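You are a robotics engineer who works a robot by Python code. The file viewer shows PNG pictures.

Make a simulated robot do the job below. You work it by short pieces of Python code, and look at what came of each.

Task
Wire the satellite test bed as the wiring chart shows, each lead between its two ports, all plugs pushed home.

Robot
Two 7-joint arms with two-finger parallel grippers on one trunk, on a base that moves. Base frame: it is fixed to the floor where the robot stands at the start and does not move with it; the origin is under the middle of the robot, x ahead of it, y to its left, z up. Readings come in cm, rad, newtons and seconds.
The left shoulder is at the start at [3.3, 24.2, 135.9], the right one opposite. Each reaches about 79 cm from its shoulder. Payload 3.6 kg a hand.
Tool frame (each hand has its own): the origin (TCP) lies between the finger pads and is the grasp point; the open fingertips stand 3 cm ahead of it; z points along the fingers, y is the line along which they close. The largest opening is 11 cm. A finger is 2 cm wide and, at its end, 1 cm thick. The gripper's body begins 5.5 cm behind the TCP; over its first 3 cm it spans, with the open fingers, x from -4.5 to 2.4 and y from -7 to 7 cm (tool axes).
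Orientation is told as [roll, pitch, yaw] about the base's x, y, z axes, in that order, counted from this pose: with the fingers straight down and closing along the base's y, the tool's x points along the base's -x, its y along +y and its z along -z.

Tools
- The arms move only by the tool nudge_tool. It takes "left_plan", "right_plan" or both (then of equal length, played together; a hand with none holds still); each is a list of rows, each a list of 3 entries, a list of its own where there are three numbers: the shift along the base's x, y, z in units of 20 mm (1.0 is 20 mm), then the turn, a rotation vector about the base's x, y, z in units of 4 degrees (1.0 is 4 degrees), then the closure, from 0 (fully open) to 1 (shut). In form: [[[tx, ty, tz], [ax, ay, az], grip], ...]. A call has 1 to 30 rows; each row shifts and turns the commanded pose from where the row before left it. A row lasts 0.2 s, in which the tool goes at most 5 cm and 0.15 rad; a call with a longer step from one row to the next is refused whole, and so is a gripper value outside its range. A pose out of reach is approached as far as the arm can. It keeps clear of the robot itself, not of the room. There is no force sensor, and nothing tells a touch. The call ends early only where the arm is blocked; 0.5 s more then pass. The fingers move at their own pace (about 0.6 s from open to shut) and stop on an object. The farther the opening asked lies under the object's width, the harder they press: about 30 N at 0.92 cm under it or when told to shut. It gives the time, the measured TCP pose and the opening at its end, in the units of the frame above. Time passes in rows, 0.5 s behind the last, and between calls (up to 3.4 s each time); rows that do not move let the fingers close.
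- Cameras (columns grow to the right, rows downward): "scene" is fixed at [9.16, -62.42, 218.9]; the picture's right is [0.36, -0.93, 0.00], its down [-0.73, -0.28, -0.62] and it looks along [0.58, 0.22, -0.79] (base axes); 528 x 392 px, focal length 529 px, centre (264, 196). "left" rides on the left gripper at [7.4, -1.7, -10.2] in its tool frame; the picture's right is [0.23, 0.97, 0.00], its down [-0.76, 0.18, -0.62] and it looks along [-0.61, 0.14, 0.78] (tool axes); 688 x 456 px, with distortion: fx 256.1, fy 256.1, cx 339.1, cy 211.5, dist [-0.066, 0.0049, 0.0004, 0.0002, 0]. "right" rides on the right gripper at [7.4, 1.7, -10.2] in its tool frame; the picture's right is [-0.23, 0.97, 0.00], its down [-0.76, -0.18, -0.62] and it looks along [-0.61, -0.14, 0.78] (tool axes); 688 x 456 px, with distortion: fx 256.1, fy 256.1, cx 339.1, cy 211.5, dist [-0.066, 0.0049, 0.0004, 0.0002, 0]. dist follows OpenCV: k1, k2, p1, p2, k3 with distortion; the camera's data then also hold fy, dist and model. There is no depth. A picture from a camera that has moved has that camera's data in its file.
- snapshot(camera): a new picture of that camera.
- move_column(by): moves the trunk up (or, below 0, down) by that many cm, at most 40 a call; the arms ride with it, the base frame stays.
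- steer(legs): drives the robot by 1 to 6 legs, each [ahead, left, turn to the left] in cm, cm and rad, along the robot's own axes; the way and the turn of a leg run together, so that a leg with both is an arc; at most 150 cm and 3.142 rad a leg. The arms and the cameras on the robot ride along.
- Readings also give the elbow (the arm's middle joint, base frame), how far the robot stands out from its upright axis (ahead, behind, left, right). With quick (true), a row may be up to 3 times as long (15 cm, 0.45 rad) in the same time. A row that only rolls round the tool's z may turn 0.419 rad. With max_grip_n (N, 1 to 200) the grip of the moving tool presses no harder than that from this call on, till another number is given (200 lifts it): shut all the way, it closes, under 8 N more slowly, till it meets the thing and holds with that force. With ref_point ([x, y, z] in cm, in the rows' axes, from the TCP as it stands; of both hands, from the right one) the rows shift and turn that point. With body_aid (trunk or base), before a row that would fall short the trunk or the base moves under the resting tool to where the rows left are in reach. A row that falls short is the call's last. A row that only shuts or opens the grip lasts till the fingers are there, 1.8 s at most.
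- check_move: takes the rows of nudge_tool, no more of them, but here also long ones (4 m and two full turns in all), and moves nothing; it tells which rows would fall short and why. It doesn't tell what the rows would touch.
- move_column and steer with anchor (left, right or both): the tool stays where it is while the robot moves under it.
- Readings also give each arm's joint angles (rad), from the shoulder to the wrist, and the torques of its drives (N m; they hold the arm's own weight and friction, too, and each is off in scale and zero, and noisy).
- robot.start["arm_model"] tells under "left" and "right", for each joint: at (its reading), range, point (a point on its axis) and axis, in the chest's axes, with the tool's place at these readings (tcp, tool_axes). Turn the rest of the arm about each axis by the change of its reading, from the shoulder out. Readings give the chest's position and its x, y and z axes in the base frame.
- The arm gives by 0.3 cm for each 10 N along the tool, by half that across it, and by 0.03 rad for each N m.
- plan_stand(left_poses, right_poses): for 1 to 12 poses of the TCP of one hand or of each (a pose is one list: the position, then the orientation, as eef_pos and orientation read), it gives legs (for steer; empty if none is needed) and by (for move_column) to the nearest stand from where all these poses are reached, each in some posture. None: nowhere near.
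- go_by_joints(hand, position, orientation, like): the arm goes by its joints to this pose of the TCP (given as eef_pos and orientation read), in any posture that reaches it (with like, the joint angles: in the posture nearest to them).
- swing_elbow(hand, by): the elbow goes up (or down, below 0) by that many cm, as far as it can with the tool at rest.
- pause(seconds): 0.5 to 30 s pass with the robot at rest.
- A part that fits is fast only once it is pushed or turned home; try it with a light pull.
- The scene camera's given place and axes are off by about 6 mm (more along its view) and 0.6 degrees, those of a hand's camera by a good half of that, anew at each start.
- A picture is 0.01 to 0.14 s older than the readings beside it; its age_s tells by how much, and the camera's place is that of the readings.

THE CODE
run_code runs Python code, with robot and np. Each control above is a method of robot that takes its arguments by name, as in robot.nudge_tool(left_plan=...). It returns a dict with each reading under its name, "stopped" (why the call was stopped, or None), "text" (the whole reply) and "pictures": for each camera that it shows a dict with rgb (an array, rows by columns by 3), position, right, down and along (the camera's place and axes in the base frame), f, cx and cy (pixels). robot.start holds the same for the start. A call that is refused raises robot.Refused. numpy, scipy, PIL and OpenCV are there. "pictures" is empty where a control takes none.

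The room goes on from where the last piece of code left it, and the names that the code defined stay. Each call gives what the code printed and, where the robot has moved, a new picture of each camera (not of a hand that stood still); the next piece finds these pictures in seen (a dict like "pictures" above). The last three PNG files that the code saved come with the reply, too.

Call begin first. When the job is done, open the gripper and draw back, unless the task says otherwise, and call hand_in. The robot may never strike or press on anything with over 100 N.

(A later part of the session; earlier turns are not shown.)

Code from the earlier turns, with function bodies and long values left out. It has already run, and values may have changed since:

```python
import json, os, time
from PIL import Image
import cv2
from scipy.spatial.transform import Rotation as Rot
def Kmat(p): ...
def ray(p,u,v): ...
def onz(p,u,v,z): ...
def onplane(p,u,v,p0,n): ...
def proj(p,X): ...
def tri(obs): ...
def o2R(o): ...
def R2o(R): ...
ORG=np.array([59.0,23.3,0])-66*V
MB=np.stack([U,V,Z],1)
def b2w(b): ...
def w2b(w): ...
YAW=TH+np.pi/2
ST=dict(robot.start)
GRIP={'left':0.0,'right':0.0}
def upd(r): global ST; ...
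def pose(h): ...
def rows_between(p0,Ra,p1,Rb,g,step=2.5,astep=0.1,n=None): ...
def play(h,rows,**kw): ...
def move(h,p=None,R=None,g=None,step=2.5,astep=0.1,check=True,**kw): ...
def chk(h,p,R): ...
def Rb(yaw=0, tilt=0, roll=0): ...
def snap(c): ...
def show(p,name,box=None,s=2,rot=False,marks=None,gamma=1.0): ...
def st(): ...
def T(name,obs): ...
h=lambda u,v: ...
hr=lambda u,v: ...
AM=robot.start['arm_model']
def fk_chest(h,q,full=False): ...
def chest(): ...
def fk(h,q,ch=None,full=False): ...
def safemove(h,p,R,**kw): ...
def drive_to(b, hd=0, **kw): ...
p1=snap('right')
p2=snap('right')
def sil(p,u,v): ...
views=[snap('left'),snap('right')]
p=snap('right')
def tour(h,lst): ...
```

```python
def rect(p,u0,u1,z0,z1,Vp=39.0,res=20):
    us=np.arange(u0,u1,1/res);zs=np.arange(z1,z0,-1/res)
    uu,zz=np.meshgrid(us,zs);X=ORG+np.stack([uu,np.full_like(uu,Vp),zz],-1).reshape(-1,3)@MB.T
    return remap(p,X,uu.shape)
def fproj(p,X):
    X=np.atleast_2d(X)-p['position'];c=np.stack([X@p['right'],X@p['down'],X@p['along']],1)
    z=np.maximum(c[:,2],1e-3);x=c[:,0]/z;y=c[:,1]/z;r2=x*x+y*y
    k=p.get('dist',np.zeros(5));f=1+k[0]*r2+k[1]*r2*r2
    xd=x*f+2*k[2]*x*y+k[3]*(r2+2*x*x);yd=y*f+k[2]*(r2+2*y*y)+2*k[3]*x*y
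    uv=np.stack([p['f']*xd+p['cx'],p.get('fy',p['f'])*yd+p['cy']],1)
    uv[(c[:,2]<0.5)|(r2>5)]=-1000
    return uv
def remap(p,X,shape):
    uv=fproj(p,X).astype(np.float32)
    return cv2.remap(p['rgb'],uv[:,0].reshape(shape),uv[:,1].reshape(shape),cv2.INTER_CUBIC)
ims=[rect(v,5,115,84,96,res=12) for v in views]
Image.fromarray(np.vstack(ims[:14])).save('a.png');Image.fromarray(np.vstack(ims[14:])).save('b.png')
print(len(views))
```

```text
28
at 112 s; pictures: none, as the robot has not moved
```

View /workdir/runs/start0/a.png

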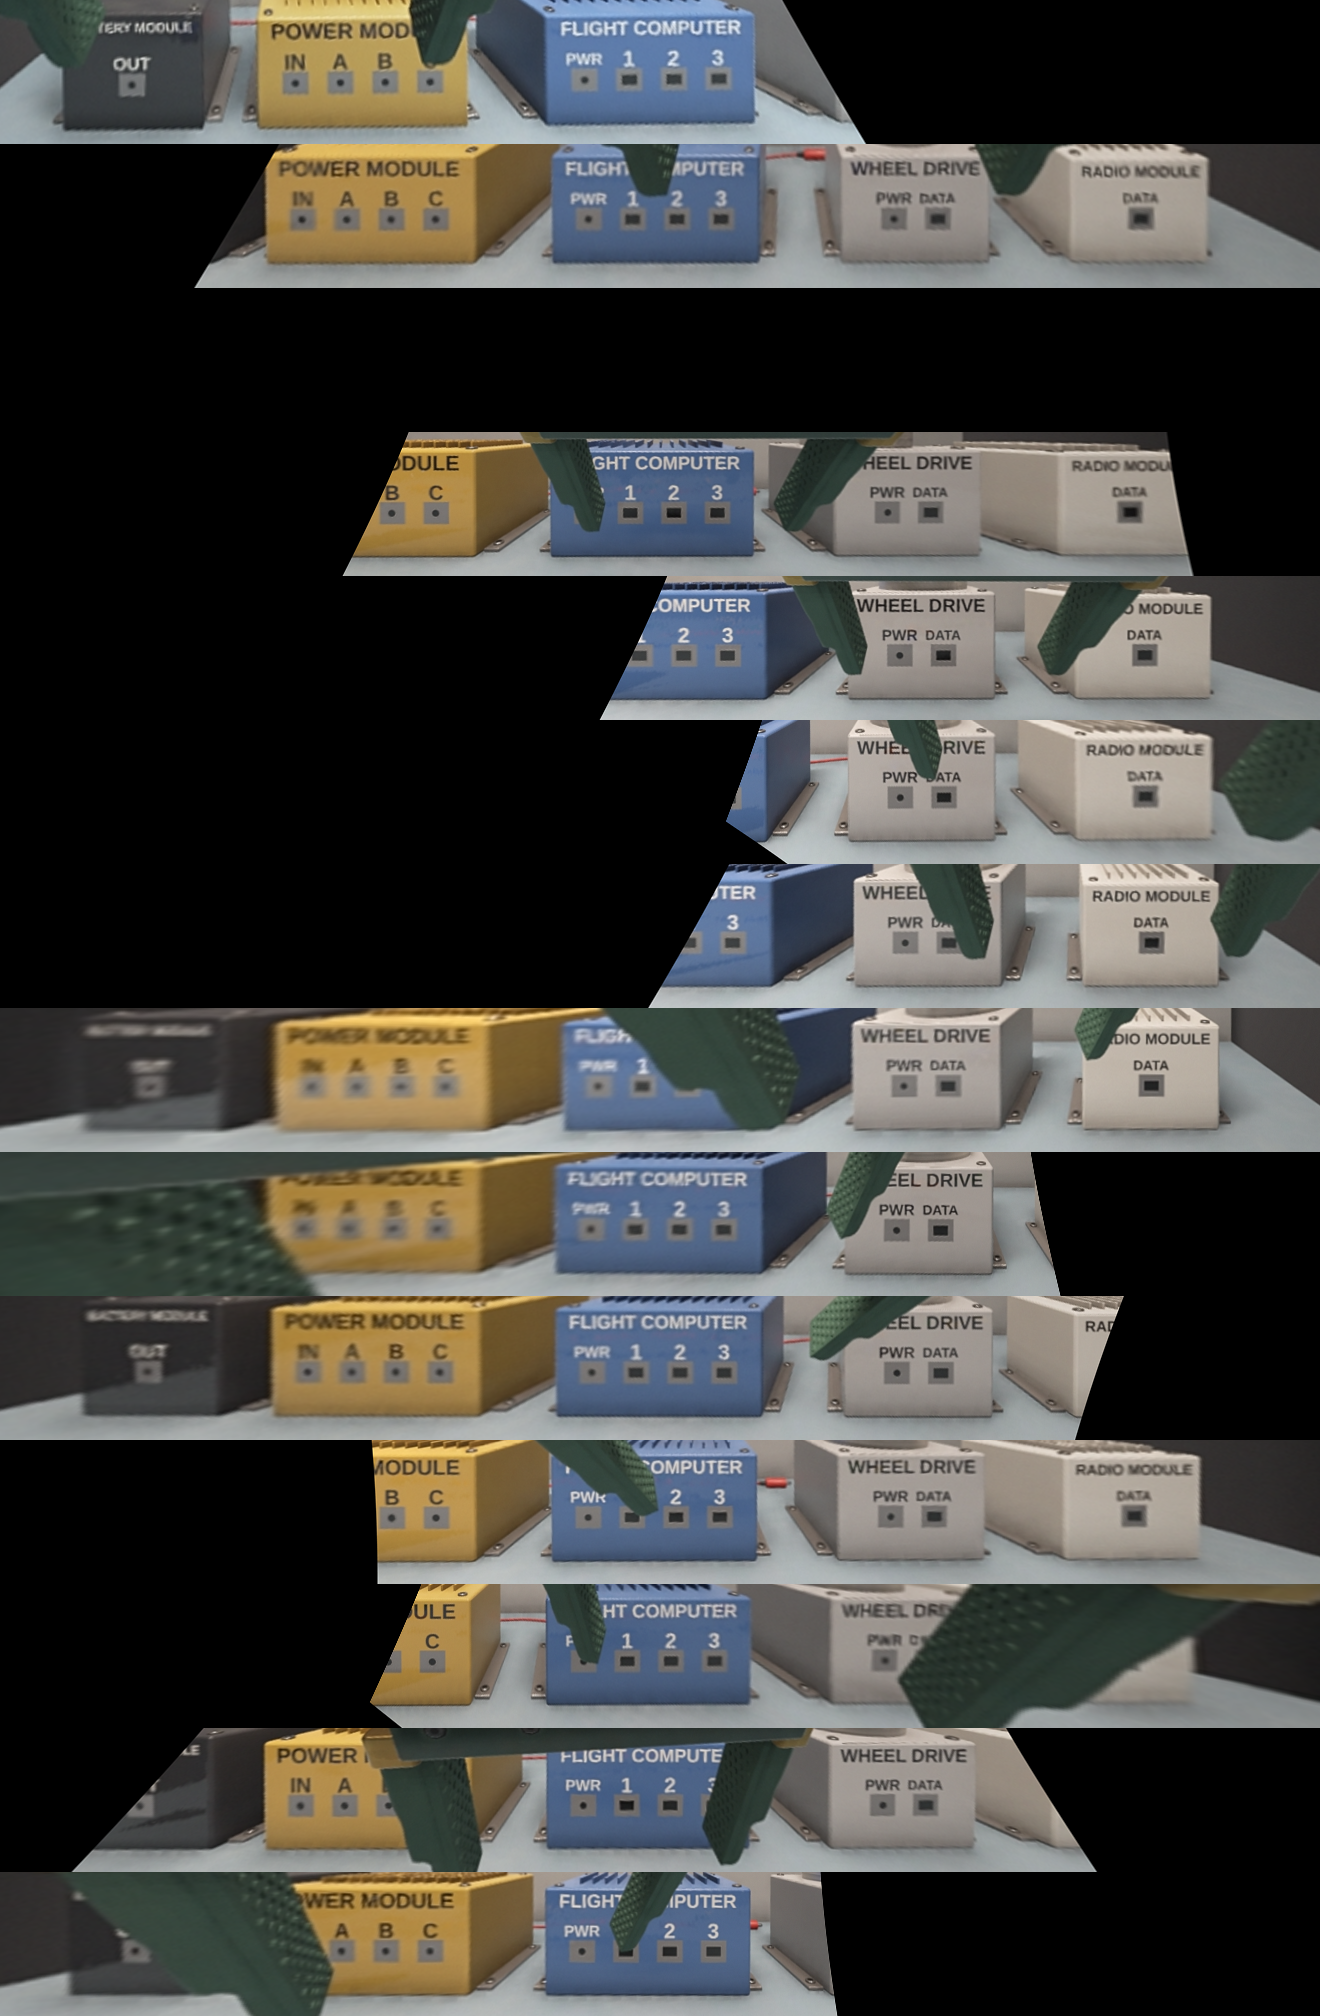

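```python
from scipy.optimize import least_squares
from scipy import ndimage as ndi
PN=['OUT','IN','A','B','C','FPWR','F1','F2','F3','WPWR','WDATA','RDATA']
PU=dict(zip(PN,[16.0,29.7,33.45,37.2,40.95,53.6,57.3,61.0,64.7,80.0,83.7,100.8]))
PT={n:('usb' if n in('F1','F2','F3','WDATA','RDATA') else 'round') for n in PN}
PORT={n:np.array([PU[n],39.6,89.2]) for n in PN}
MASK={}
m=np.zeros((456,688),np.uint8)
cv2.fillPoly(m,[np.array([(80,456),(135,345),(150,300),(170,280),(205,220),(238,183),(250,183),(263,207),(235,277),(480,243),(437,175),(437,143),(452,140),(472,163),(488,165),(540,225),(555,225),(575,260),(580,300),(620,340),(675,456)])],1);MASK['right']=cv2.dilate(m,np.ones((5,5)))
m=np.zeros((456,688),np.uint8)
cv2.fillPoly(m,[np.array([(0,456),(0,410),(75,300),(70,265),(115,210),(135,210),(185,155),(200,155),(218,134),(238,135),(238,165),(198,233),(445,270),(417,200),(430,175),(442,177),(458,205),(470,208),(520,280),(556,340),(615,456)])],1);MASK['left']=cv2.dilate(m,np.ones((5,5)))
def tmpl(kind,res,blur,half=(0.95,0.8)):
    us=np.arange(-int(half[0]*res),int(half[0]*res)+1)/res;zs=np.arange(-int(half[1]*res),int(half[1]*res)+1)/res
    uu,zz=np.meshgrid(us,zs)
    d=np.hypot(uu,zz)-0.3 if kind=='round' else np.maximum(abs(uu)-0.62,abs(zz)-0.4)
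    return ndi.gaussian_filter(np.clip(d*res+.5,0,1),blur*res,mode='nearest').astype(np.float32)
def findport(p,n,search=1.3,res=40,usemask=True):
    c=PORT[n];H=int((search+1.0)*res)
    g=np.arange(-H,H+1)/res;uu,zz=np.meshgrid(g,-g)
    X=ORG+(c+np.stack([uu,0*uu,zz],-1).reshape(-1,3))@MB.T
    uv0=fproj(p,b2w(c))[0]
    if not(12<uv0[0]<676 and 12<uv0[1]<300): return None
    su=np.linalg.norm(fproj(p,b2w(c+[.1,0,0]))[0]-uv0)*10;sz=np.linalg.norm(fproj(p,b2w(c+[0,0,.1]))[0]-uv0)*10
    if min(su,sz)<4.5: return None
    im=remap(p,X,uu.shape).astype(np.float32).mean(2)
    t=tmpl(PT[n],res,0.7/min(su,sz));s=cv2.matchTemplate(im,t,cv2.TM_CCOEFF_NORMED)
    j,i=np.unravel_index(s.argmax(),s.shape)
    if s.max()<0.75 or not(0<i<s.shape[1]-1 and 0<j<s.shape[0]-1): return None
    di=.5*(s[j,i-1]-s[j,i+1])/(s[j,i-1]-2*s[j,i]+s[j,i+1]);dj=.5*(s[j-1,i]-s[j+1,i])/(s[j-1,i]-2*s[j,i]+s[j+1,i])
    du=(i+di+t.shape[1]//2-H)/res;dz=-(j+dj+t.shape[0]//2-H)/res
    cc=c+[du,0,dz];uv=fproj(p,b2w(cc))[0]
    cor=fproj(p,np.array([b2w(cc+[a,0,b]) for a in(-1,0,1) for b in(-.85,0,.85)]))
    for q in cor:
        if not(0<=q[0]<687 and 0<=q[1]<455): return None
        if usemask and MASK[p['cam']][int(q[1]),int(q[0])]: return None
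    return uv,float(s.max()),np.array([du,dz])
def camR(p): return np.stack([p['right'],p['down'],p['along']],1)
def orth(M):
    u,_,vt=np.linalg.svd(M);return u@vt
CAL={'left':np.zeros(6),'right':np.zeros(6)}
def corr(p,cal=None,d=None):
    if p.get('corrected'): p=p['raw']
    if cal is None: cal=CAL[p['cam']]
    if d is not None: cal=cal+d
    Rc=orth(camR(p));q=dict(p);q['position']=p['position']+Rc@cal[:3];Rn=Rc@Rot.from_rotvec(cal[3:]).as_matrix()
    q['right'],q['down'],q['along']=Rn.T;q['corrected']=True;q['raw']=p;return q
def detect(vs,search):
    O=[]
    for k,v in enumerate(vs):
        q=corr(v)
        for n in PN:
            f=findport(q,n,search)
            if f: O.append((k,n,f[0],f[1]))
    return O
def bundle(vs,O):
    nv=len(vs)
    def unpack(x): return {'left':x[:6],'right':x[6:12]},dict(zip(PN,x[12:48].reshape(-1,3))),x[48:].reshape(-1,6)
    byv={}
    for o in O: byv.setdefault(o[0],[]).append(o)
    def f(x):
        cal,P,D=unpack(x);r=[]
        for k,oo in byv.items():
            q=corr(vs[k],cal[vs[k]['cam']],D[k])
            r.append(((fproj(q,np.array([b2w(P[o[1]]) for o in oo]))-np.array([o[2] for o in oo]))/0.25).ravel())
        r.append((D[:,:3]/0.08).ravel());r.append((D[:,3:]/0.0025).ravel())
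        for c in cal.values(): r+= [c[:3]/0.4,c[3:]/0.008]
        return np.concatenate(r)
    x0=np.concatenate([CAL['left'],CAL['right'],np.concatenate([PORT[n] for n in PN]),np.zeros(nv*6)])
    s=least_squares(f,x0,loss='soft_l1',f_scale=2.0,x_scale='jac',max_nfev=30)
    cal,P,D=unpack(s.x);r=s.fun[:2*len(O)]*.25
    print('n',len(O),'rms px',r.std(),'max',abs(r).max(),'pose noise',D.std(0))
    cov=np.linalg.inv(s.jac.T@s.jac);sd=np.sqrt(np.diag(cov));print('sd cal',sd[:12],'sd port',sd[12:18])
    return cal,P,D
t0=time.time()
for it,sr in enumerate([1.3,0.5]):
    O=detect(views,sr);cal,P,D=bundle(views,O);CAL=cal;PORT={n:P[n].copy() for n in PN}
    print(CAL,time.time()-t0)
for n in PN: print(n,PORT[n],sum(o[1]==n for o in O))
```

```text
n 177 rms px 0.033415229659502214 max 0.11396186580327594 pose noise [0.04  0.035 0.06  0.001 0.001 0.001]
sd cal [0.067 0.108 0.071 0.002 0.002 0.002 0.066 0.107 0.067 0.002 0.002 0.002] sd port [0.08  0.114 0.119 0.068 0.085 0.108]
{'left': array([ 0.293,  0.172, -0.007, -0.003,  0.003,  0.008]), 'right': array([-0.06 , -0.152, -0.346,  0.004, -0.002,  0.   ])} 29.370060205459595
n 174 rms px 0.03377823346921489 max 0.11446005852809549 pose noise [0.04  0.035 0.06  0.001 0.001 0.001]
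sd cal [0.067 0.108 0.071 0.002 0.002 0.002 0.066 0.108 0.068 0.002 0.002 0.002] sd port [0.08  0.115 0.119 0.068 0.085 0.109]
{'left': array([ 0.293,  0.171, -0.006, -0.003,  0.003,  0.008]), 'right': array([-0.061, -0.155, -0.345,  0.004, -0.002,  0.   ])} 49.665263652801514
OUT [15.283 39.401 88.967] 10
IN [29.099 39.421 88.965] 13
A [32.896 39.44  88.964] 15
B [36.695 39.443 88.96 ] 16
C [40.491 39.456 88.956] 17
FPWR [53.581 39.495 88.94 ] 18
F1 [57.377 39.504 88.938] 17
F2 [61.174 39.524 88.934] 20
F3 [64.972 39.524 88.933] 13
WPWR [79.874 39.573 88.912] 14
WDATA [83.679 39.589 88.904] 12
RDATA [101.282  39.641  88.896] 9
at 112 s; pictures: none, as the robot has not moved
```

```python
def csnap(c): return corr(snap(c))
pv=[]
for b,R in [([82,20,94],(0,25)),([82,20,93],(-50,15)),([84,19,93],(50,25)),([88,19,92],(85,30))]:
    if safemove('right',b2w(b),Rb(*R)) is not None:
        pv.append(csnap('right'));print(np.round(ST['right_joint angles'],2))
def crop_at(p,b,r=60,s=6,rot=True):
    uv=fproj(p,b2w(b))[0];x0=int(np.clip(uv[0]-r,0,688-2*r));y0=int(np.clip(uv[1]-r,0,456-2*r))
    c=cv2.resize(p['rgb'][y0:y0+2*r,x0:x0+2*r],None,fx=s,fy=s,interpolation=cv2.INTER_CUBIC)
    return (c[::-1,::-1] if rot else c)
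cs=[crop_at(v,[83,22.5,85.3],r=60,s=6) for v in pv]
Image.fromarray(np.vstack([np.hstack(cs[:2]),np.hstack(cs[2:])])).save('a.png')
```

```text
[ 0.23  0.42 -0.08  1.96  1.03 -1.99  0.86]
[ 0.39  0.04  0.08  1.79  0.78 -2.47  1.67]
[ 0.25  0.55  0.02  1.76  1.52 -1.95 -0.09]
[ 0.43  0.63 -0.02  1.38  1.9  -2.17 -0.74]
at 122 s; pictures: scene, right, a.png
```

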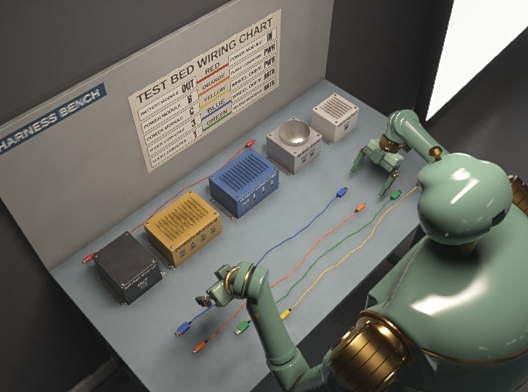

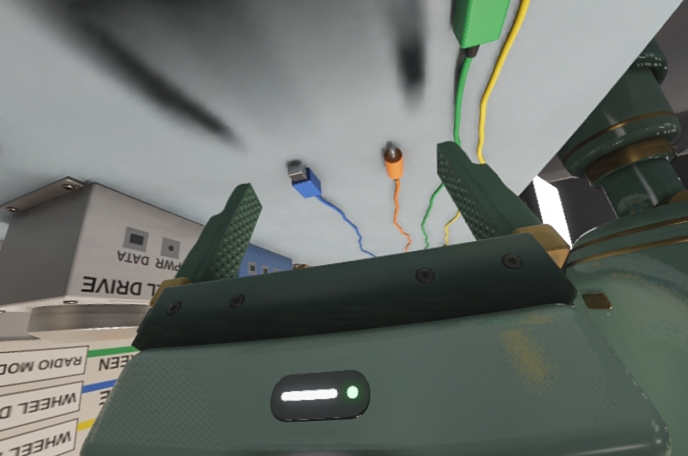

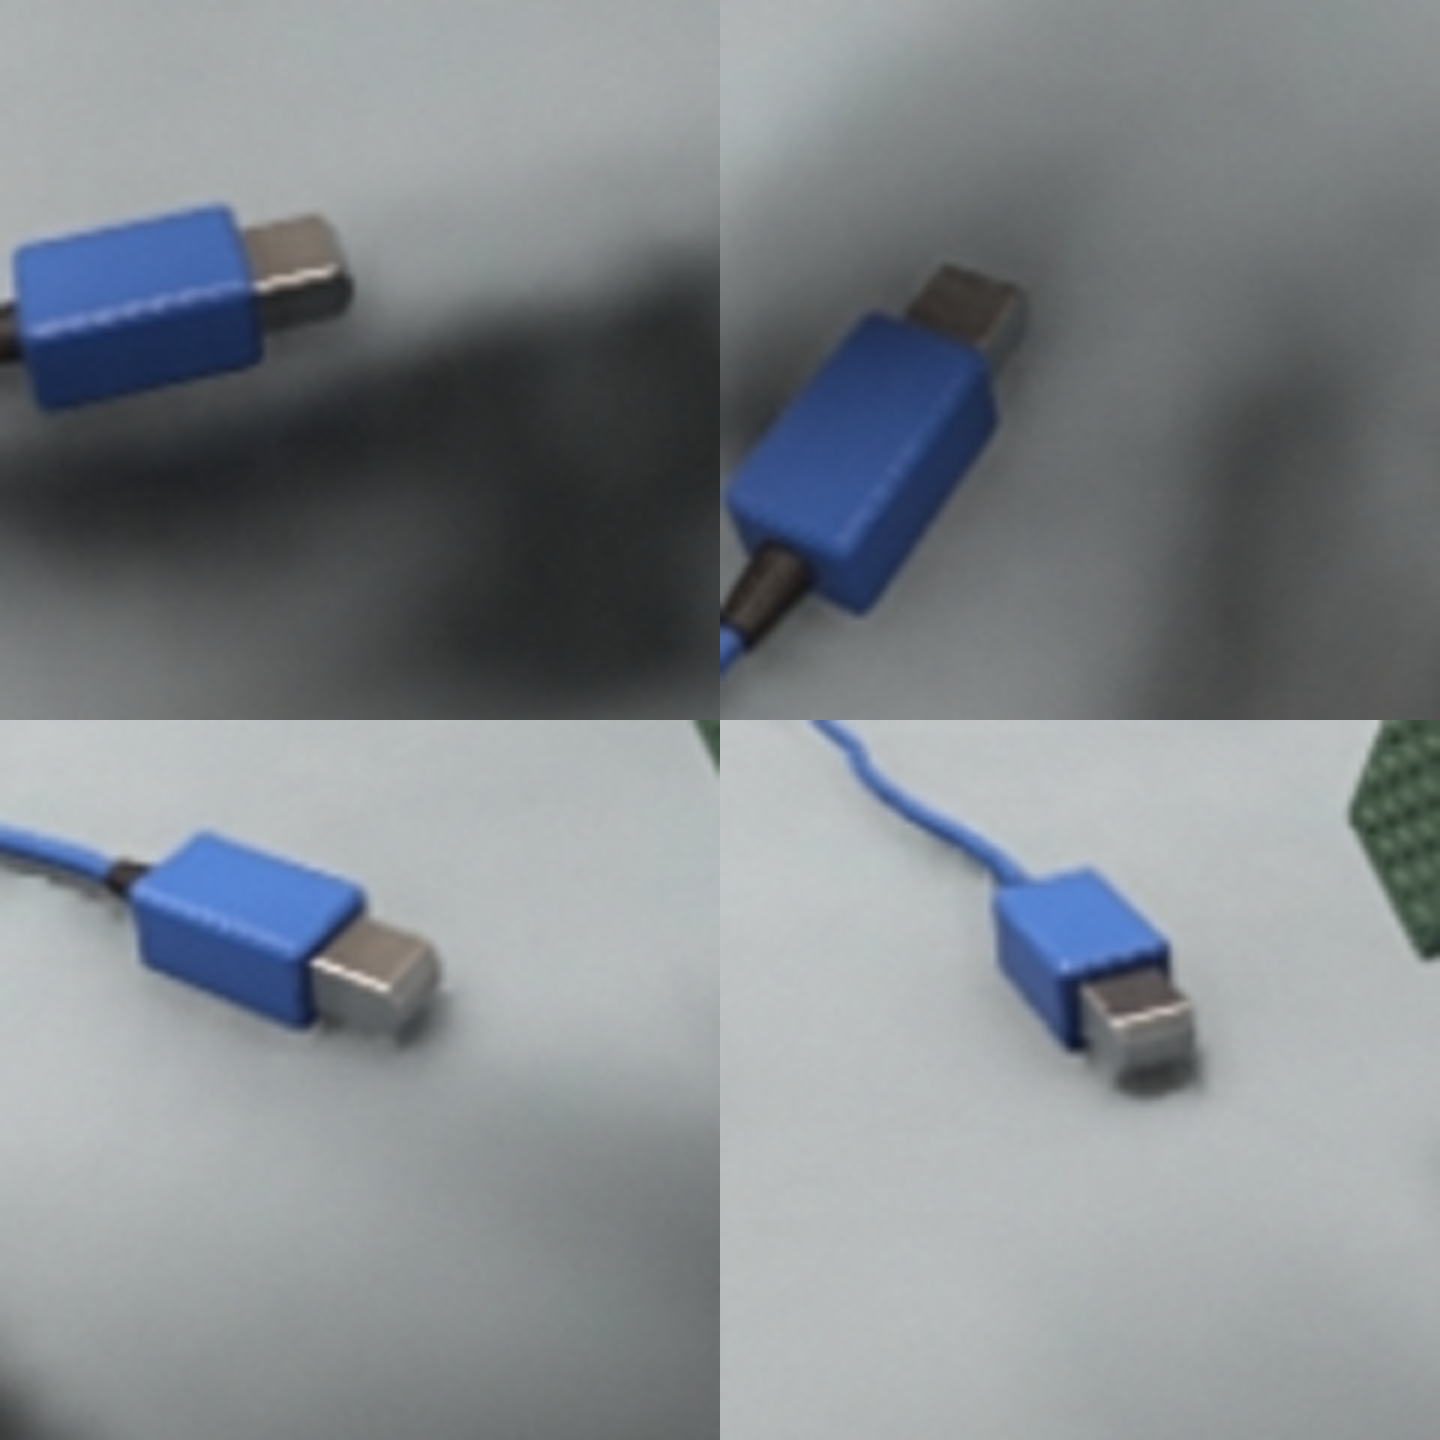

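```python
from scipy.spatial import ConvexHull
def colscore(rgb,col):
    f=rgb.astype(np.float32);r,g,b=f[...,0],f[...,1],f[...,2];mx=f.max(2)+12
    if col=='blue': return (b-np.maximum(r,0.85*g))/mx
    if col=='green': return (g-np.maximum(r,0.9*b))/mx
    if col=='orange': return np.minimum((r-b),2.5*(r-g))/mx
    if col=='red': return (r-np.maximum(g,b))/mx
    if col=='yellow': return (np.minimum(r,g*1.15)-b)/mx
def contour_pts(p,col,center,rad,thr=None,up=4):
    uv=fproj(p,center)[0];dist=np.linalg.norm(center-p['position']);r=int(rad/dist*256*1.5)+6
    x0=int(max(0,uv[0]-r));y0=int(max(0,uv[1]-r));x1=int(min(688,uv[0]+r));y1=int(min(456,uv[1]+r))
    if x1-x0<8 or y1-y0<8: return np.zeros((0,2))
    s=colscore(p['rgb'][y0:y1,x0:x1],col);s=cv2.resize(s,None,fx=up,fy=up,interpolation=cv2.INTER_CUBIC)
    if thr is None: thr=0.5*np.percentile(s[s>0.15],60) if (s>0.15).sum()>20 else 1
    m=(s>thr).astype(np.uint8);cs,_=cv2.findContours(m,cv2.RETR_EXTERNAL,cv2.CHAIN_APPROX_NONE)
    if not cs: return np.zeros((0,2))
    c=np.vstack([c[:,0] for c in cs if len(c)>20] or [np.zeros((0,2))])[::up].astype(float)
    ok=(c[:,0]>1)&(c[:,1]>1)&(c[:,0]<s.shape[1]-2)&(c[:,1]<s.shape[0]-2)
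    return (c[ok]+.5)/up-.5+[x0,y0]
def sdist(poly_pts,q):
    hl=ConvexHull(poly_pts);return (q@hl.equations[:,:2].T+hl.equations[:,2]).max(1)
def rbox(L,Wd,H,x0=0,r=0.12):
    # box from x0-L..x0 along x, rounded edges
    c=np.array([[a,b,c] for a in(x0-L+r,x0-r) for b in(-Wd/2+r,Wd/2-r) for c in(-H/2+r,H/2-r)])
    d=np.array([[a,b,c] for a in(-1,0,1) for b in(-1,0,1) for c in(-1,0,1) if(a,b,c)!=(0,0,0)],float);d/=np.linalg.norm(d,axis=1)[:,None]
    return (c[:,None]+r*d[None]).reshape(-1,3)
def cyl(L,Dm,x0=0,r=0.08,n=28):
    t=np.linspace(0,2*np.pi,n,endpoint=False)
    return np.array([[x,rr*np.cos(a),rr*np.sin(a)] for x,rr in[(x0-L,Dm/2-r),(x0-L+r,Dm/2),(x0-r,Dm/2),(x0,Dm/2-r)] for a in t])
def Rplug(yaw,pitch=0,roll=0):
    # plug x axis: yaw in degrees, 0 = toward the panel (+V), pitch>0 = nose up
    return Rot.from_euler('z',YAW+np.radians(yaw)).as_matrix()@Rot.from_euler('y',-np.radians(pitch)).as_matrix()@Rot.from_euler('x',np.radians(roll)).as_matrix()
def overlay(p,polys,b,r=60,s=6,pts=None,rot=True):
    uv=fproj(p,b)[0];x0=int(np.clip(uv[0]-r,0,688-2*r));y0=int(np.clip(uv[1]-r,0,456-2*r))
    c=cv2.resize(p['rgb'][y0:y0+2*r,x0:x0+2*r],None,fx=s,fy=s,interpolation=cv2.INTER_CUBIC)
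    for X in polys:
        q=fproj(p,X);q=q[ConvexHull(q).vertices];q=((q-[x0,y0]+.5)*s-.5)
        cv2.polylines(c,[np.round(q*8).astype(np.int32)],True,(255,0,255),1,cv2.LINE_AA,3)
    if pts is not None:
        for q in pts: cv2.circle(c,tuple(np.round((q-[x0,y0]+.5)*s-.5).astype(int)),1,(0,255,255),-1)
    return np.ascontiguousarray(c[::-1,::-1]) if rot else c
def grid(cs,name,n=2):
    while len(cs)%n: cs=cs+[np.zeros_like(cs[0])]
    Image.fromarray(np.vstack([np.hstack(cs[i:i+n]) for i in range(0,len(cs),n)])).save(name+'.png')
def fitdims(vs,col,kind,x0):
    C=[contour_pts(v,col,b2w(x0[:3])-1.5*Rplug(x0[3])[:,0],2.2) for v in vs]
    def model(x): return b2w(x[:3])+(rbox(*x[4:7]) if kind=='usb' else cyl(x[4],x[5]))@Rplug(x[3]).T
    def f(x):
        X=model(x);return np.concatenate([sdist(fproj(v,X),c) for v,c in zip(vs,C) if len(c)])
    x=np.array(x0,float)
    for fs in(5,2,0.5): x=least_squares(f,x,loss='cauchy',f_scale=fs,diff_step=1e-4).x
    return x,model(x),C
xb,Xb,Cb=fitdims(pv,'blue','usb',[83.5,23.5,85.4,-90,3,1.8,1.2]);print(xb)
tipb=b2w(xb[:3])+rbox(1.2,1.2,.8,1.2,0.05)@Rplug(xb[3]).T
grid([overlay(v,[Xb,tipb],Xb.mean(0),r=50,s=7) for v,c in zip(pv,Cb)],'a')
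xo,Xo,Co=fitdims(pv[1:],'orange','round',[83,16,85.4,-90,3,1.4]);print(xo)
tipo=b2w(xo[:3])+cyl(1.0,.55,1.0,0.05)@Rplug(xo[3]).T
grid([overlay(v,[Xo,tipo],Xo.mean(0),r=50,s=7) for v in pv],'b')
```

```text
Traceback (most recent call last):
  File "code26", line 54, in <module>
    xb,Xb,Cb=fitdims(pv,'blue','usb',[83.5,23.5,85.4,-90,3,1.8,1.2]);print(xb)
             ~~~~~~~^^^^^^^^^^^^^^^^^^^^^^^^^^^^^^^^^^^^^^^^^^^^^^^^
  File "code26", line 52, in fitdims
    for fs in(5,2,0.5): x=least_squares(f,x,loss='cauchy',f_scale=fs,diff_step=1e-4).x
                          ~~~~~~~~~~~~~^^^^^^^^^^^^^^^^^^^^^^^^^^^^^^^^^^^^^^^^^^^^^
  File "code26", line 50, in f
    X=model(x);return np.concatenate([sdist(fproj(v,X),c) for v,c in zip(vs,C) if len(c)])
                                      ~~~~~^^^^^^^^^^^^^^
  File "code26", line 22, in sdist
    hl=ConvexHull(poly_pts);return (q@hl.equations[:,:2].T+hl.equations[:,2]).max(1)
scipy.spatial._qhull.QhullError: QH6421 qhull internal error (qh_maxsimplex): qh.MAXwidth required for qh_maxsimplex.  Used to estimate determinate

While executing:  | qhull i Qt
Options selected for Qhull 2020.2.r 2020/08/31:
  run-id 921844441  incidence  Qtriangulate  _pre-merge  _zero-centrum
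  _max-width  0  Error-roundoff 8.6e-13  _one-merge 4.3e-12
  _near-inside 2.1e-11  Visible-distance 1.7e-12  U-max-coplanar 1.7e-12
  Width-outside 3.4e-12  _wide-facet 1e-11  _maxoutside 5.1e-12

A Qhull internal error has occurred.  Please send the input and output to
qhull_bug@qhull.org. If you can duplicate the error with logging ('T4z'), please
include the log file.
at 122 s; pictures: none, as the robot has not moved
```

```python
def rgn(f,x0,scale,fss=(6,3,1.5,0.7),iters=8,prior=None):
    # robust Gauss-Newton; scale = largest step per parameter; prior=(mean,sd)
    x=np.array(x0,float);scale=np.array(scale,float)
    for fs in fss:
        for _ in range(iters):
            r=f(x);J=np.stack([(f(x+0.01*scale*e)-r)/0.01 for e in np.eye(len(x))],1)
            w=1/(1+(r/fs)**2);A=J.T@(J*w[:,None])+1e-2*np.eye(len(x));g=J.T@(w*r)
            if prior is not None:
                k=(scale/prior[1])**2;A=A+np.diag(k);g=g+k*(x-prior[0])/scale
            d=-np.linalg.solve(A,g);d/=max(1,abs(d).max());x=x+d*scale
            if abs(d).max()<0.003:break
    r=f(x);return x,r
def fitdims(vs,col,kind,x0):
    C=[contour_pts(v,col,b2w(x0[:3])-1.5*Rplug(x0[3])[:,0],2.2) for v in vs]
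    def model(x): return b2w(x[:3])+(rbox(*x[4:7]) if kind=='usb' else cyl(x[4],x[5]))@Rplug(x[3]).T
    def f(x):
        X=model(x);return np.concatenate([sdist(fproj(v,X),c) for v,c in zip(vs,C) if len(c)])
    x,r=rgn(f,x0,[.3,.3,.3,5,.2,.1,.1][:len(x0)]);print(len(r),np.median(abs(r)))
    return x,model(x),C
xb,Xb,Cb=fitdims(pv,'blue','usb',[83.5,23.5,85.4,-90,3,1.8,1.2]);print(xb)
tipb=b2w(xb[:3])+rbox(1.2,1.2,.8,1.2,0.05)@Rplug(xb[3]).T
grid([overlay(v,[Xb,tipb],Xb.mean(0),r=50,s=7) for v,c in zip(pv,Cb)],'a')
xo,Xo,Co=fitdims(pv[1:],'orange','round',[83,16,85.4,-90,3,1.4]);print(xo)
tipo=b2w(xo[:3])+cyl(1.0,.55,1.0,0.05)@Rplug(xo[3]).T
grid([overlay(v,[Xo,tipo],Xo.mean(0),r=50,s=7) for v in pv],'b')
```

```text
524 0.5476531504226614
[ 81.905  23.723  85.768 -90.317   2.957   1.757   1.441]
414 0.5439832232952924
[ 81.608  15.822  85.855 -90.961   2.964   1.454]
at 122 s; pictures: a.png, b.png
```

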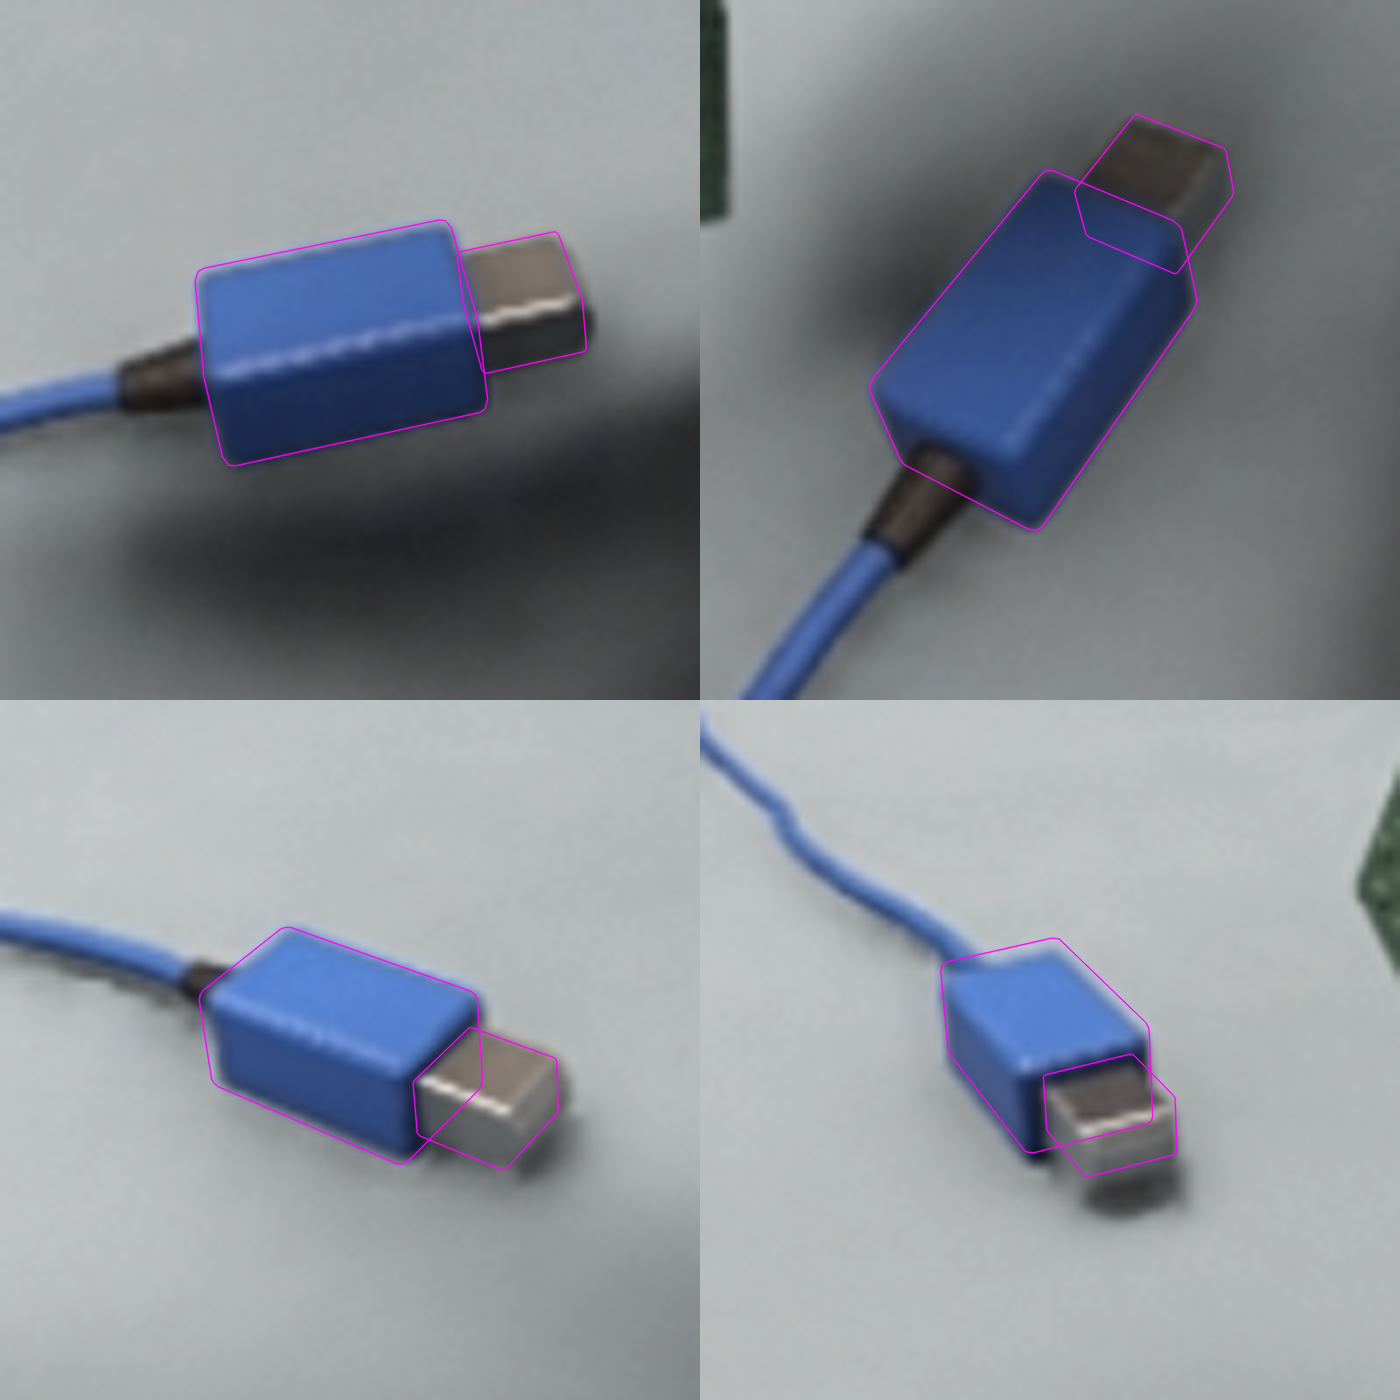

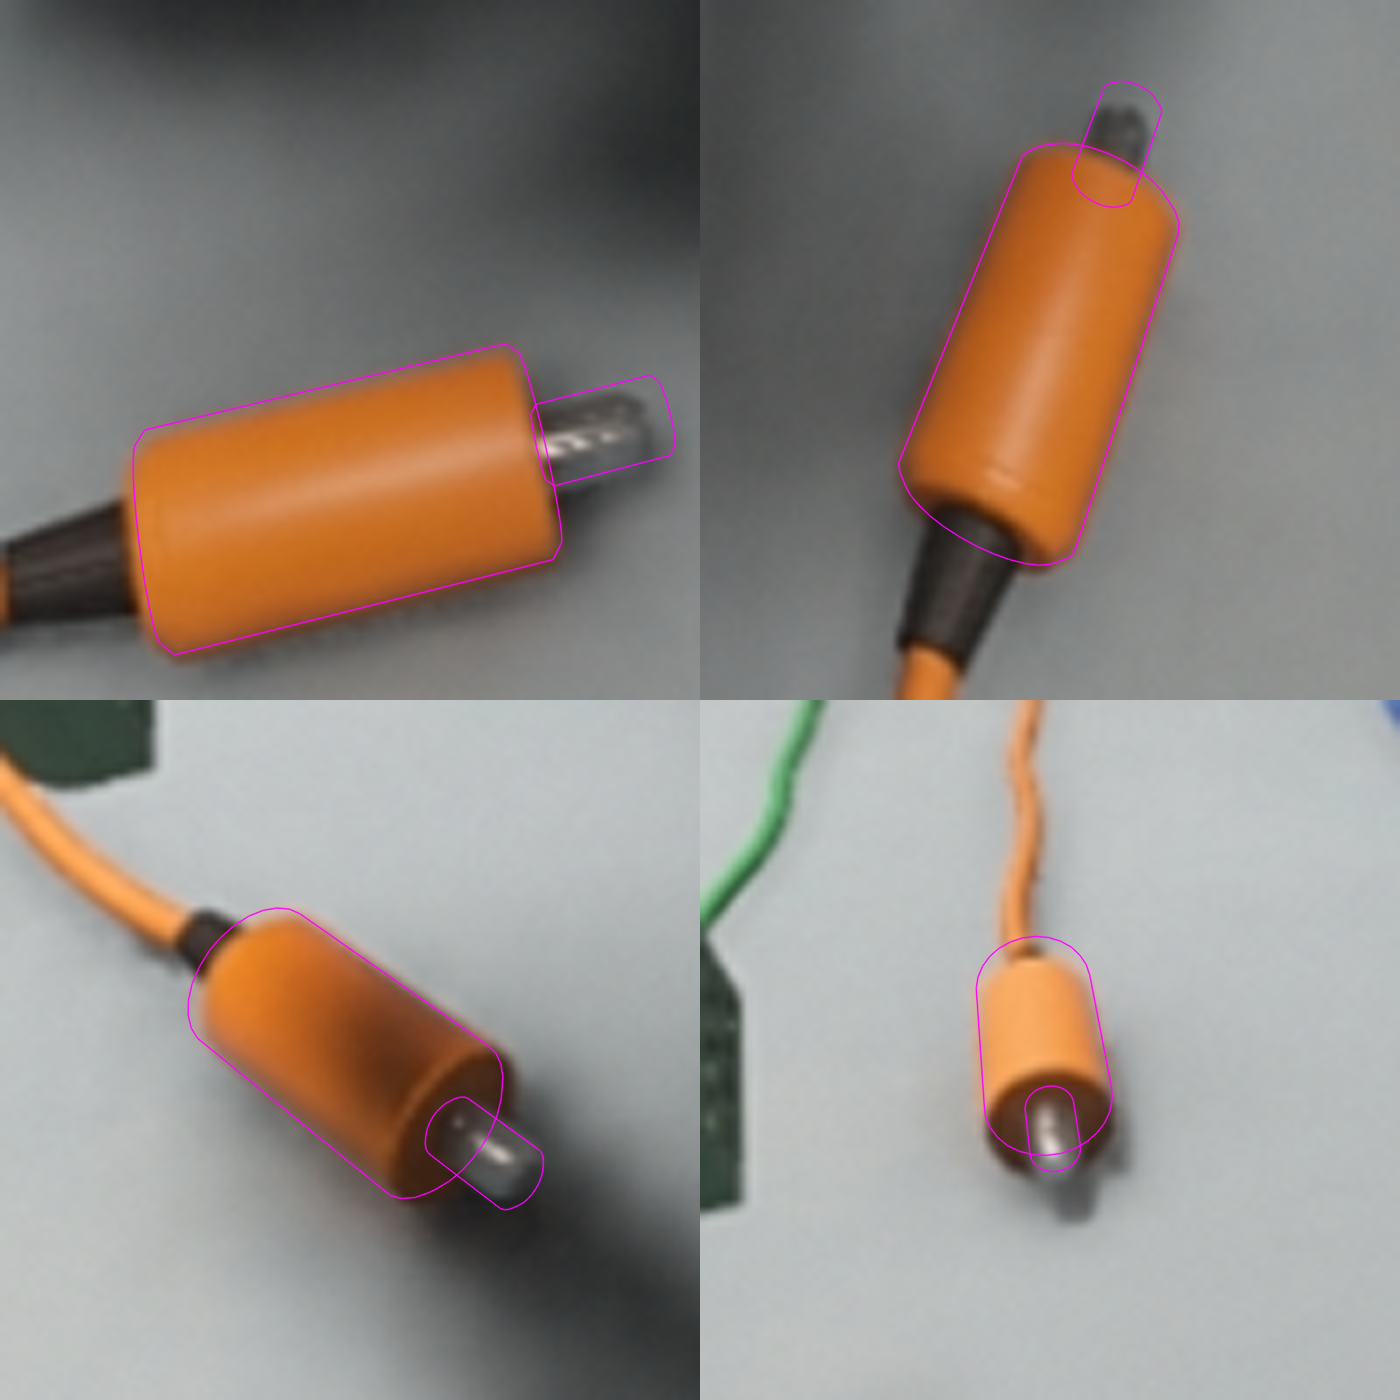

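```python
def grip(h,opening=None,g=None,**kw):
    if g is None: g=1-opening/11.0
    GRIP[h]=float(np.clip(g,0,1))
    r=upd(robot.nudge_tool(**{h+'_plan':[[[0,0,0],[0,0,0],GRIP[h]]]},**kw));return ST[h+'_opening']
def fingers(P,R,op,tip=3.0,back=0.5):
    return [P+np.array([[x,s*(op/2+y),z] for x in(-1,1) for y in(0,1) for z in(back,tip)])@R.T for s in(-1,1)]
safemove('right',b2w([84,19,98]),Rb(40,25))
safemove('right',b2w([80,22,98]),Rb(0,25))
print(grip('right',3.2))
a=csnap('right')
print(grip('right',1.4))
b=csnap('right')
cs=[overlay(q,fingers(*q['R'],op),q['R'][0]+2*q['R'][1][:,2],r=80,s=5) for q,op in[(a,3.2),(b,1.4)]]
grid(cs,'a')
```

```text
3.14
1.4
at 127 s; pictures: scene, right, a.png
```

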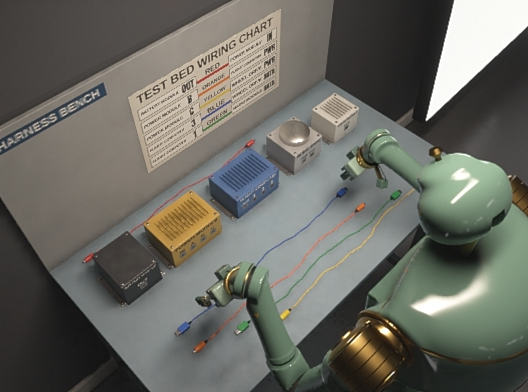

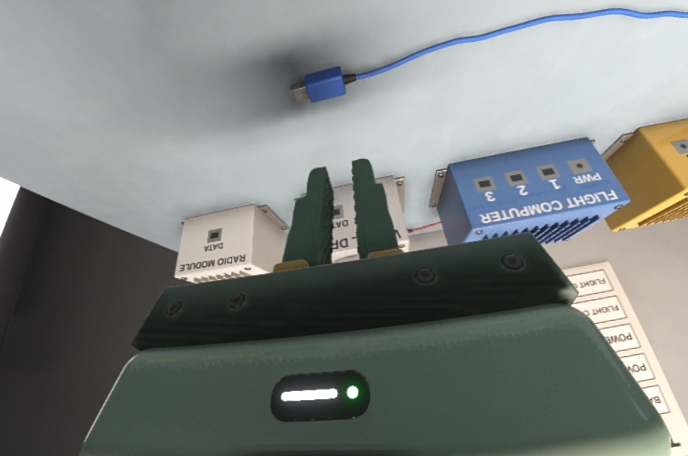

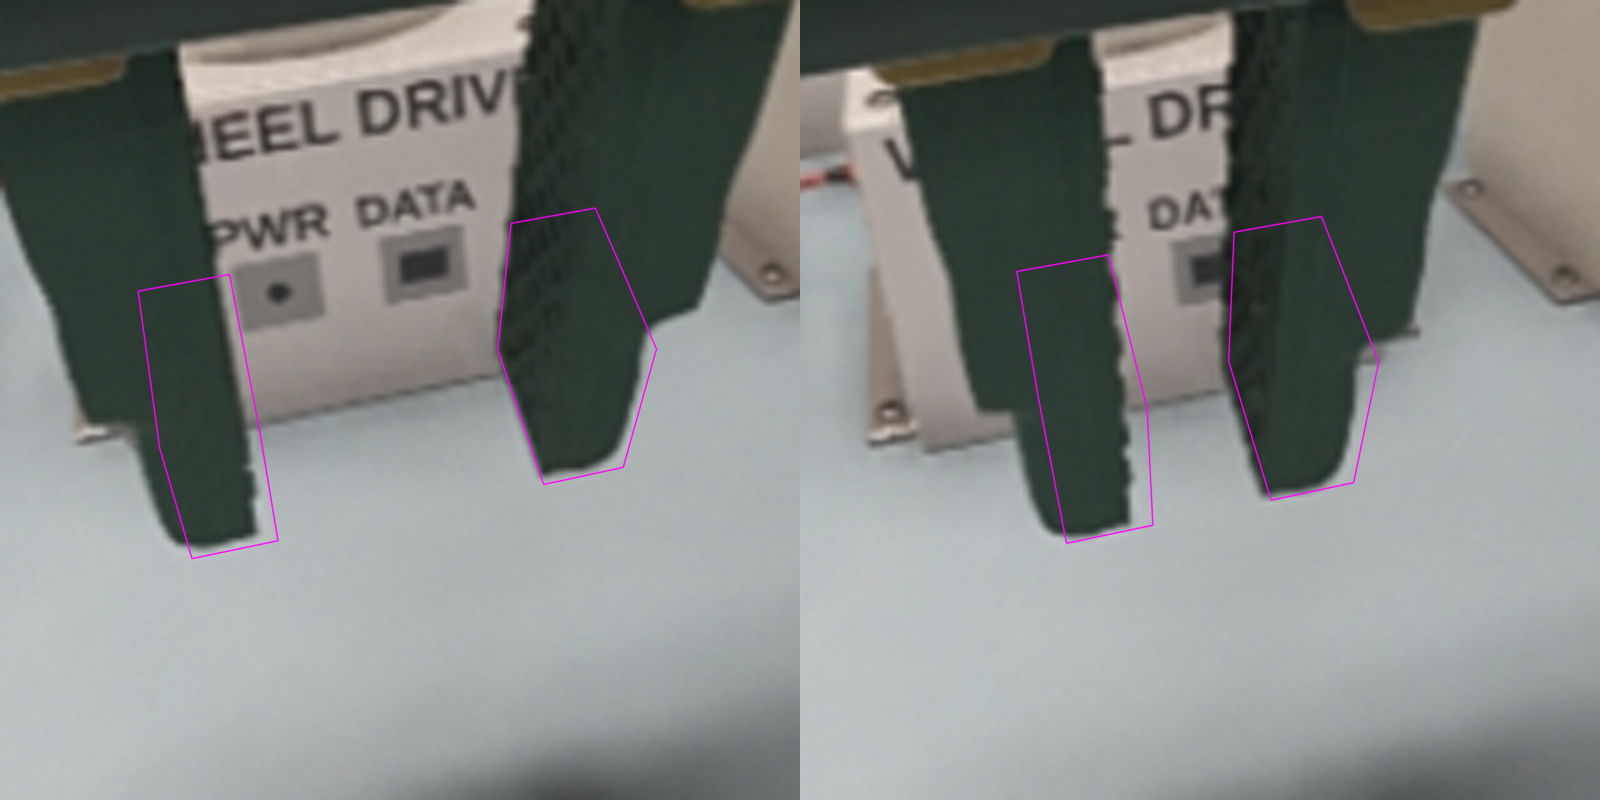

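```python
ZT=85.05
DIM={'usb':(2.9,1.7,1.38),'round':(2.9,1.4)}
TIPL={'usb':1.35,'round':0.85}
KIND={'blue':'usb','green':'usb','red':'round','orange':'round','yellow':'round'}
def body(kind): return rbox(*DIM['usb']) if kind=='usb' else cyl(*DIM['round'])
def tipm(kind):
    if kind=='usb': return np.vstack([rbox(1.15,1.2,.8,1.15,0.03),rbox(0.1,0.9,.5,1.35,0.03)])
    return np.vstack([cyl(0.7,.55,0.7,0.02),cyl(0.1,.35,0.85,0.02)])
def grasp_pose(b,yaw,tilt=15,back=1.45,clear=0.12):
    # b: centre of the plug body's front face (bench frame)
    R=Rb(yaw,tilt);fw=Rplug(yaw)[:,0]
    tip=b2w([b[0],b[1],ZT+clear+np.sin(np.radians(tilt))])-back*fw
    return tip-3*R[:,2],R
safemove('right',b2w([76,20,100]),Rb(-30,25))
drive_to([62,-21.5],0);st()
Pg,Rg=grasp_pose(xb[:3],xb[3])
print(chk('right',Pg+[0,0,5],Rg)); print(chk('right',Pg,Rg))
```

```text
move err right [-0.105  0.287  0.13 ] 0.27
left B [ 37.436  22.878 104.04 ] ori [  0.3 -35.   65.7] open 10.99 q [0.271, 0.112, -0.037, 2.313, 1.014, -2.424, 1.037] elbow [34.57  -7.613 98.26 ]
right B [ 87.552  24.985 100.04 ] ori [ -0.2 -25.   36.3] open 1.4 q [0.407, 0.14, -0.201, 2.035, 1.023, -2.66, 1.756] elbow [89.775 -3.734 99.8  ]
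base B [ 62.205 -21.274   0.   ] hd -0.45362823703381927 chest [ 62.077 -18.551 128.31 ] [0.4121, 0.908, -0.0761] out [49.2, 32.3, 32.6, 33.7] [-39.6, 36.7] t 130.3
right hand would fall short: row 8 (row 8: joint 3, 7 at its end (1 is at the shoulder); short by 1.4 cm and 0.14 rad; the last pose is in reach with the trunk moved by -5.0 cm; with body_aid the robot looks for a place from which the rows are in reach)
every row is in reach
at 130 s; pictures: scene, right, left
```

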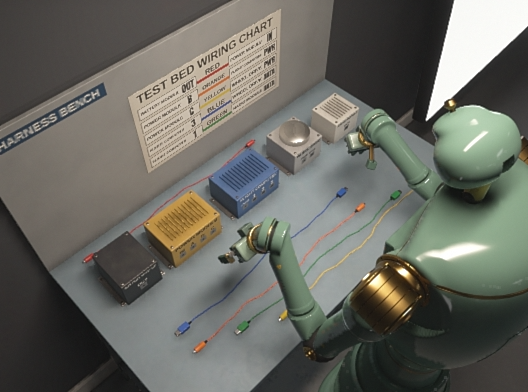

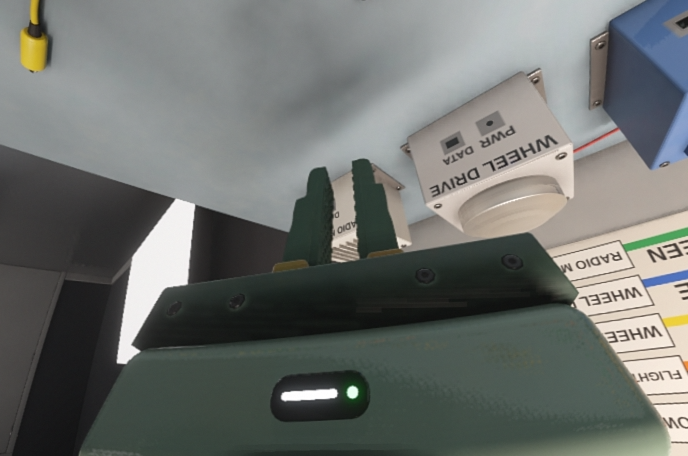

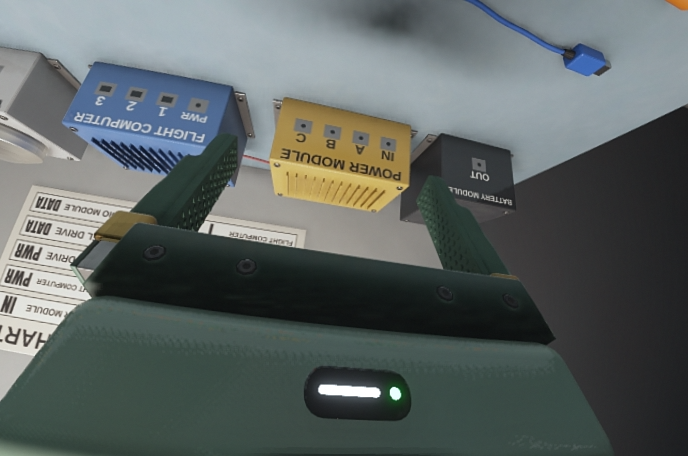

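```python
def ik(h,P,R,ch,q0,iters=60,center=0.0):
    rng=np.array(AM[h]['range']);q=np.array(q0,float)
    for _ in range(iters):
        p,Rr,pts,axs=fk(h,q,ch,True)
        e=np.concatenate([(P-p)/20,Rot.from_matrix(R@Rr.T).as_rotvec()])
        J=np.vstack([np.cross(axs,p-pts).T/20,axs.T])
        Ji=J.T@np.linalg.inv(J@J.T+1e-3*np.eye(6));d=Ji@e
        if center:
            m_lo=q-rng[:,0];m_hi=rng[:,1]-q
            g=np.exp(-m_lo/0.25)-np.exp(-m_hi/0.25)
            d=d+(np.eye(7)-Ji@J)@g*center
        d/=max(1,abs(d).max()/0.3);q=np.clip(q+d,rng[:,0],rng[:,1])
        if not center and np.linalg.norm(e)<1e-3:break
    p,Rr,pts,axs=fk(h,q,ch,True)
    err=np.linalg.norm(P-p)+20*np.linalg.norm(Rot.from_matrix(R@Rr.T).as_rotvec())
    return q,err,np.minimum(q-rng[:,0],rng[:,1]-q).min(),pts
def chest_at(u,v,hd=0,z=128.2):
    fw=np.interp(z,[121.3,128.2,136,150],[4.36,2.75,1.4,0]);pit=np.radians(np.interp(z,[121.3,128.2,136,150],[7.13,4.3,2.14,0]))
    Rz=Rot.from_euler('z',YAW+np.radians(hd)).as_matrix()
    return b2w([u,v,z])+fw*Rz[:,0],Rz@Rot.from_euler('y',pit).as_matrix()
def ins_pose(n,tilt=15,gap=0):
    P,R=grasp_pose([PORT[n][0],PORT[n][1]-gap,0],0.16,tilt);return P+[0,0,PORT[n][2]-ZT-0.7],R
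def test(h,poses,stand):
    out=[]
    for P,R in poses:
        q,e,m,pts=ik(h,P,R,chest_at(*stand),[0.6,0.4,-0.5,1.6,1.0,-1.8,0.9],center=0.3)
        out.append((round(e,1),round(m,2),round(q[3],2),round(pts[3][2])))
    print(h,stand,[tuple(map(float,o)) for o in out])
ps=[(Pg,Rg),(Pg+[0,0,7],Rg),ins_pose('WDATA',gap=4),ins_pose('WDATA')]
for s in [(62,-21.5),(55,-21.5),(62,-21.5,0,136)]: test('right',ps,s)
for s in [(80,-21.5),(85,-21.5),(85,-21.5,0,136)]: test('left',ps,s)
rr=lambda u,v:(687-((u+.5)/1.5-.5),455-((v+.5)/1.5-.5))
print(w2b(onz(corr(p2),*rr(738,546),0)),w2b(onz(corr(p1),*rr(634,484),0)))
T('table FL corner',[(corr(p2),*rr(767,281)),(corr(p1),*rr(643,274))])
```

```text
right (62, -21.5) [(0.0, 0.17, 1.53, 100.0), (2.1, 0.0, 1.68, 103.0), (0.0, 0.86, 1.45, 108.0), (0.0, 0.78, 1.22, 109.0)]
right (55, -21.5) [(0.0, 0.27, 1.6, 100.0), (0.0, 0.05, 1.74, 102.0), (0.0, 0.96, 1.44, 108.0), (0.0, 0.87, 1.21, 109.0)]
right (62, -21.5, 0, 136) [(0.0, 0.34, 1.23, 108.0), (0.0, 0.21, 1.45, 109.0), (0.0, 0.77, 1.15, 114.0), (0.0, 0.67, 0.86, 116.0)]
left (80, -21.5) [(0.0, 0.63, 1.4, 108.0), (0.0, 0.67, 1.55, 111.0), (0.0, 0.32, 0.94, 114.0), (0.0, 0.16, 0.53, 117.0)]
left (85, -21.5) [(0.0, 0.75, 1.5, 107.0), (0.0, 0.8, 1.64, 111.0), (0.0, 0.47, 1.12, 112.0), (0.0, 0.36, 0.83, 114.0)]
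left (85, -21.5, 0, 136) [(0.0, 0.65, 1.19, 113.0), (0.0, 0.72, 1.41, 115.0), (0.0, 0.33, 0.73, 119.0), (1.7, 0.19, 0.4, 121.0)]
[5.05  5.631 0.   ] [5.552 5.665 0.   ]
table FL corner [ 72.87  -24.008 104.759] [2.93 2.93]
at 130 s; pictures: none, as the robot has not moved
```

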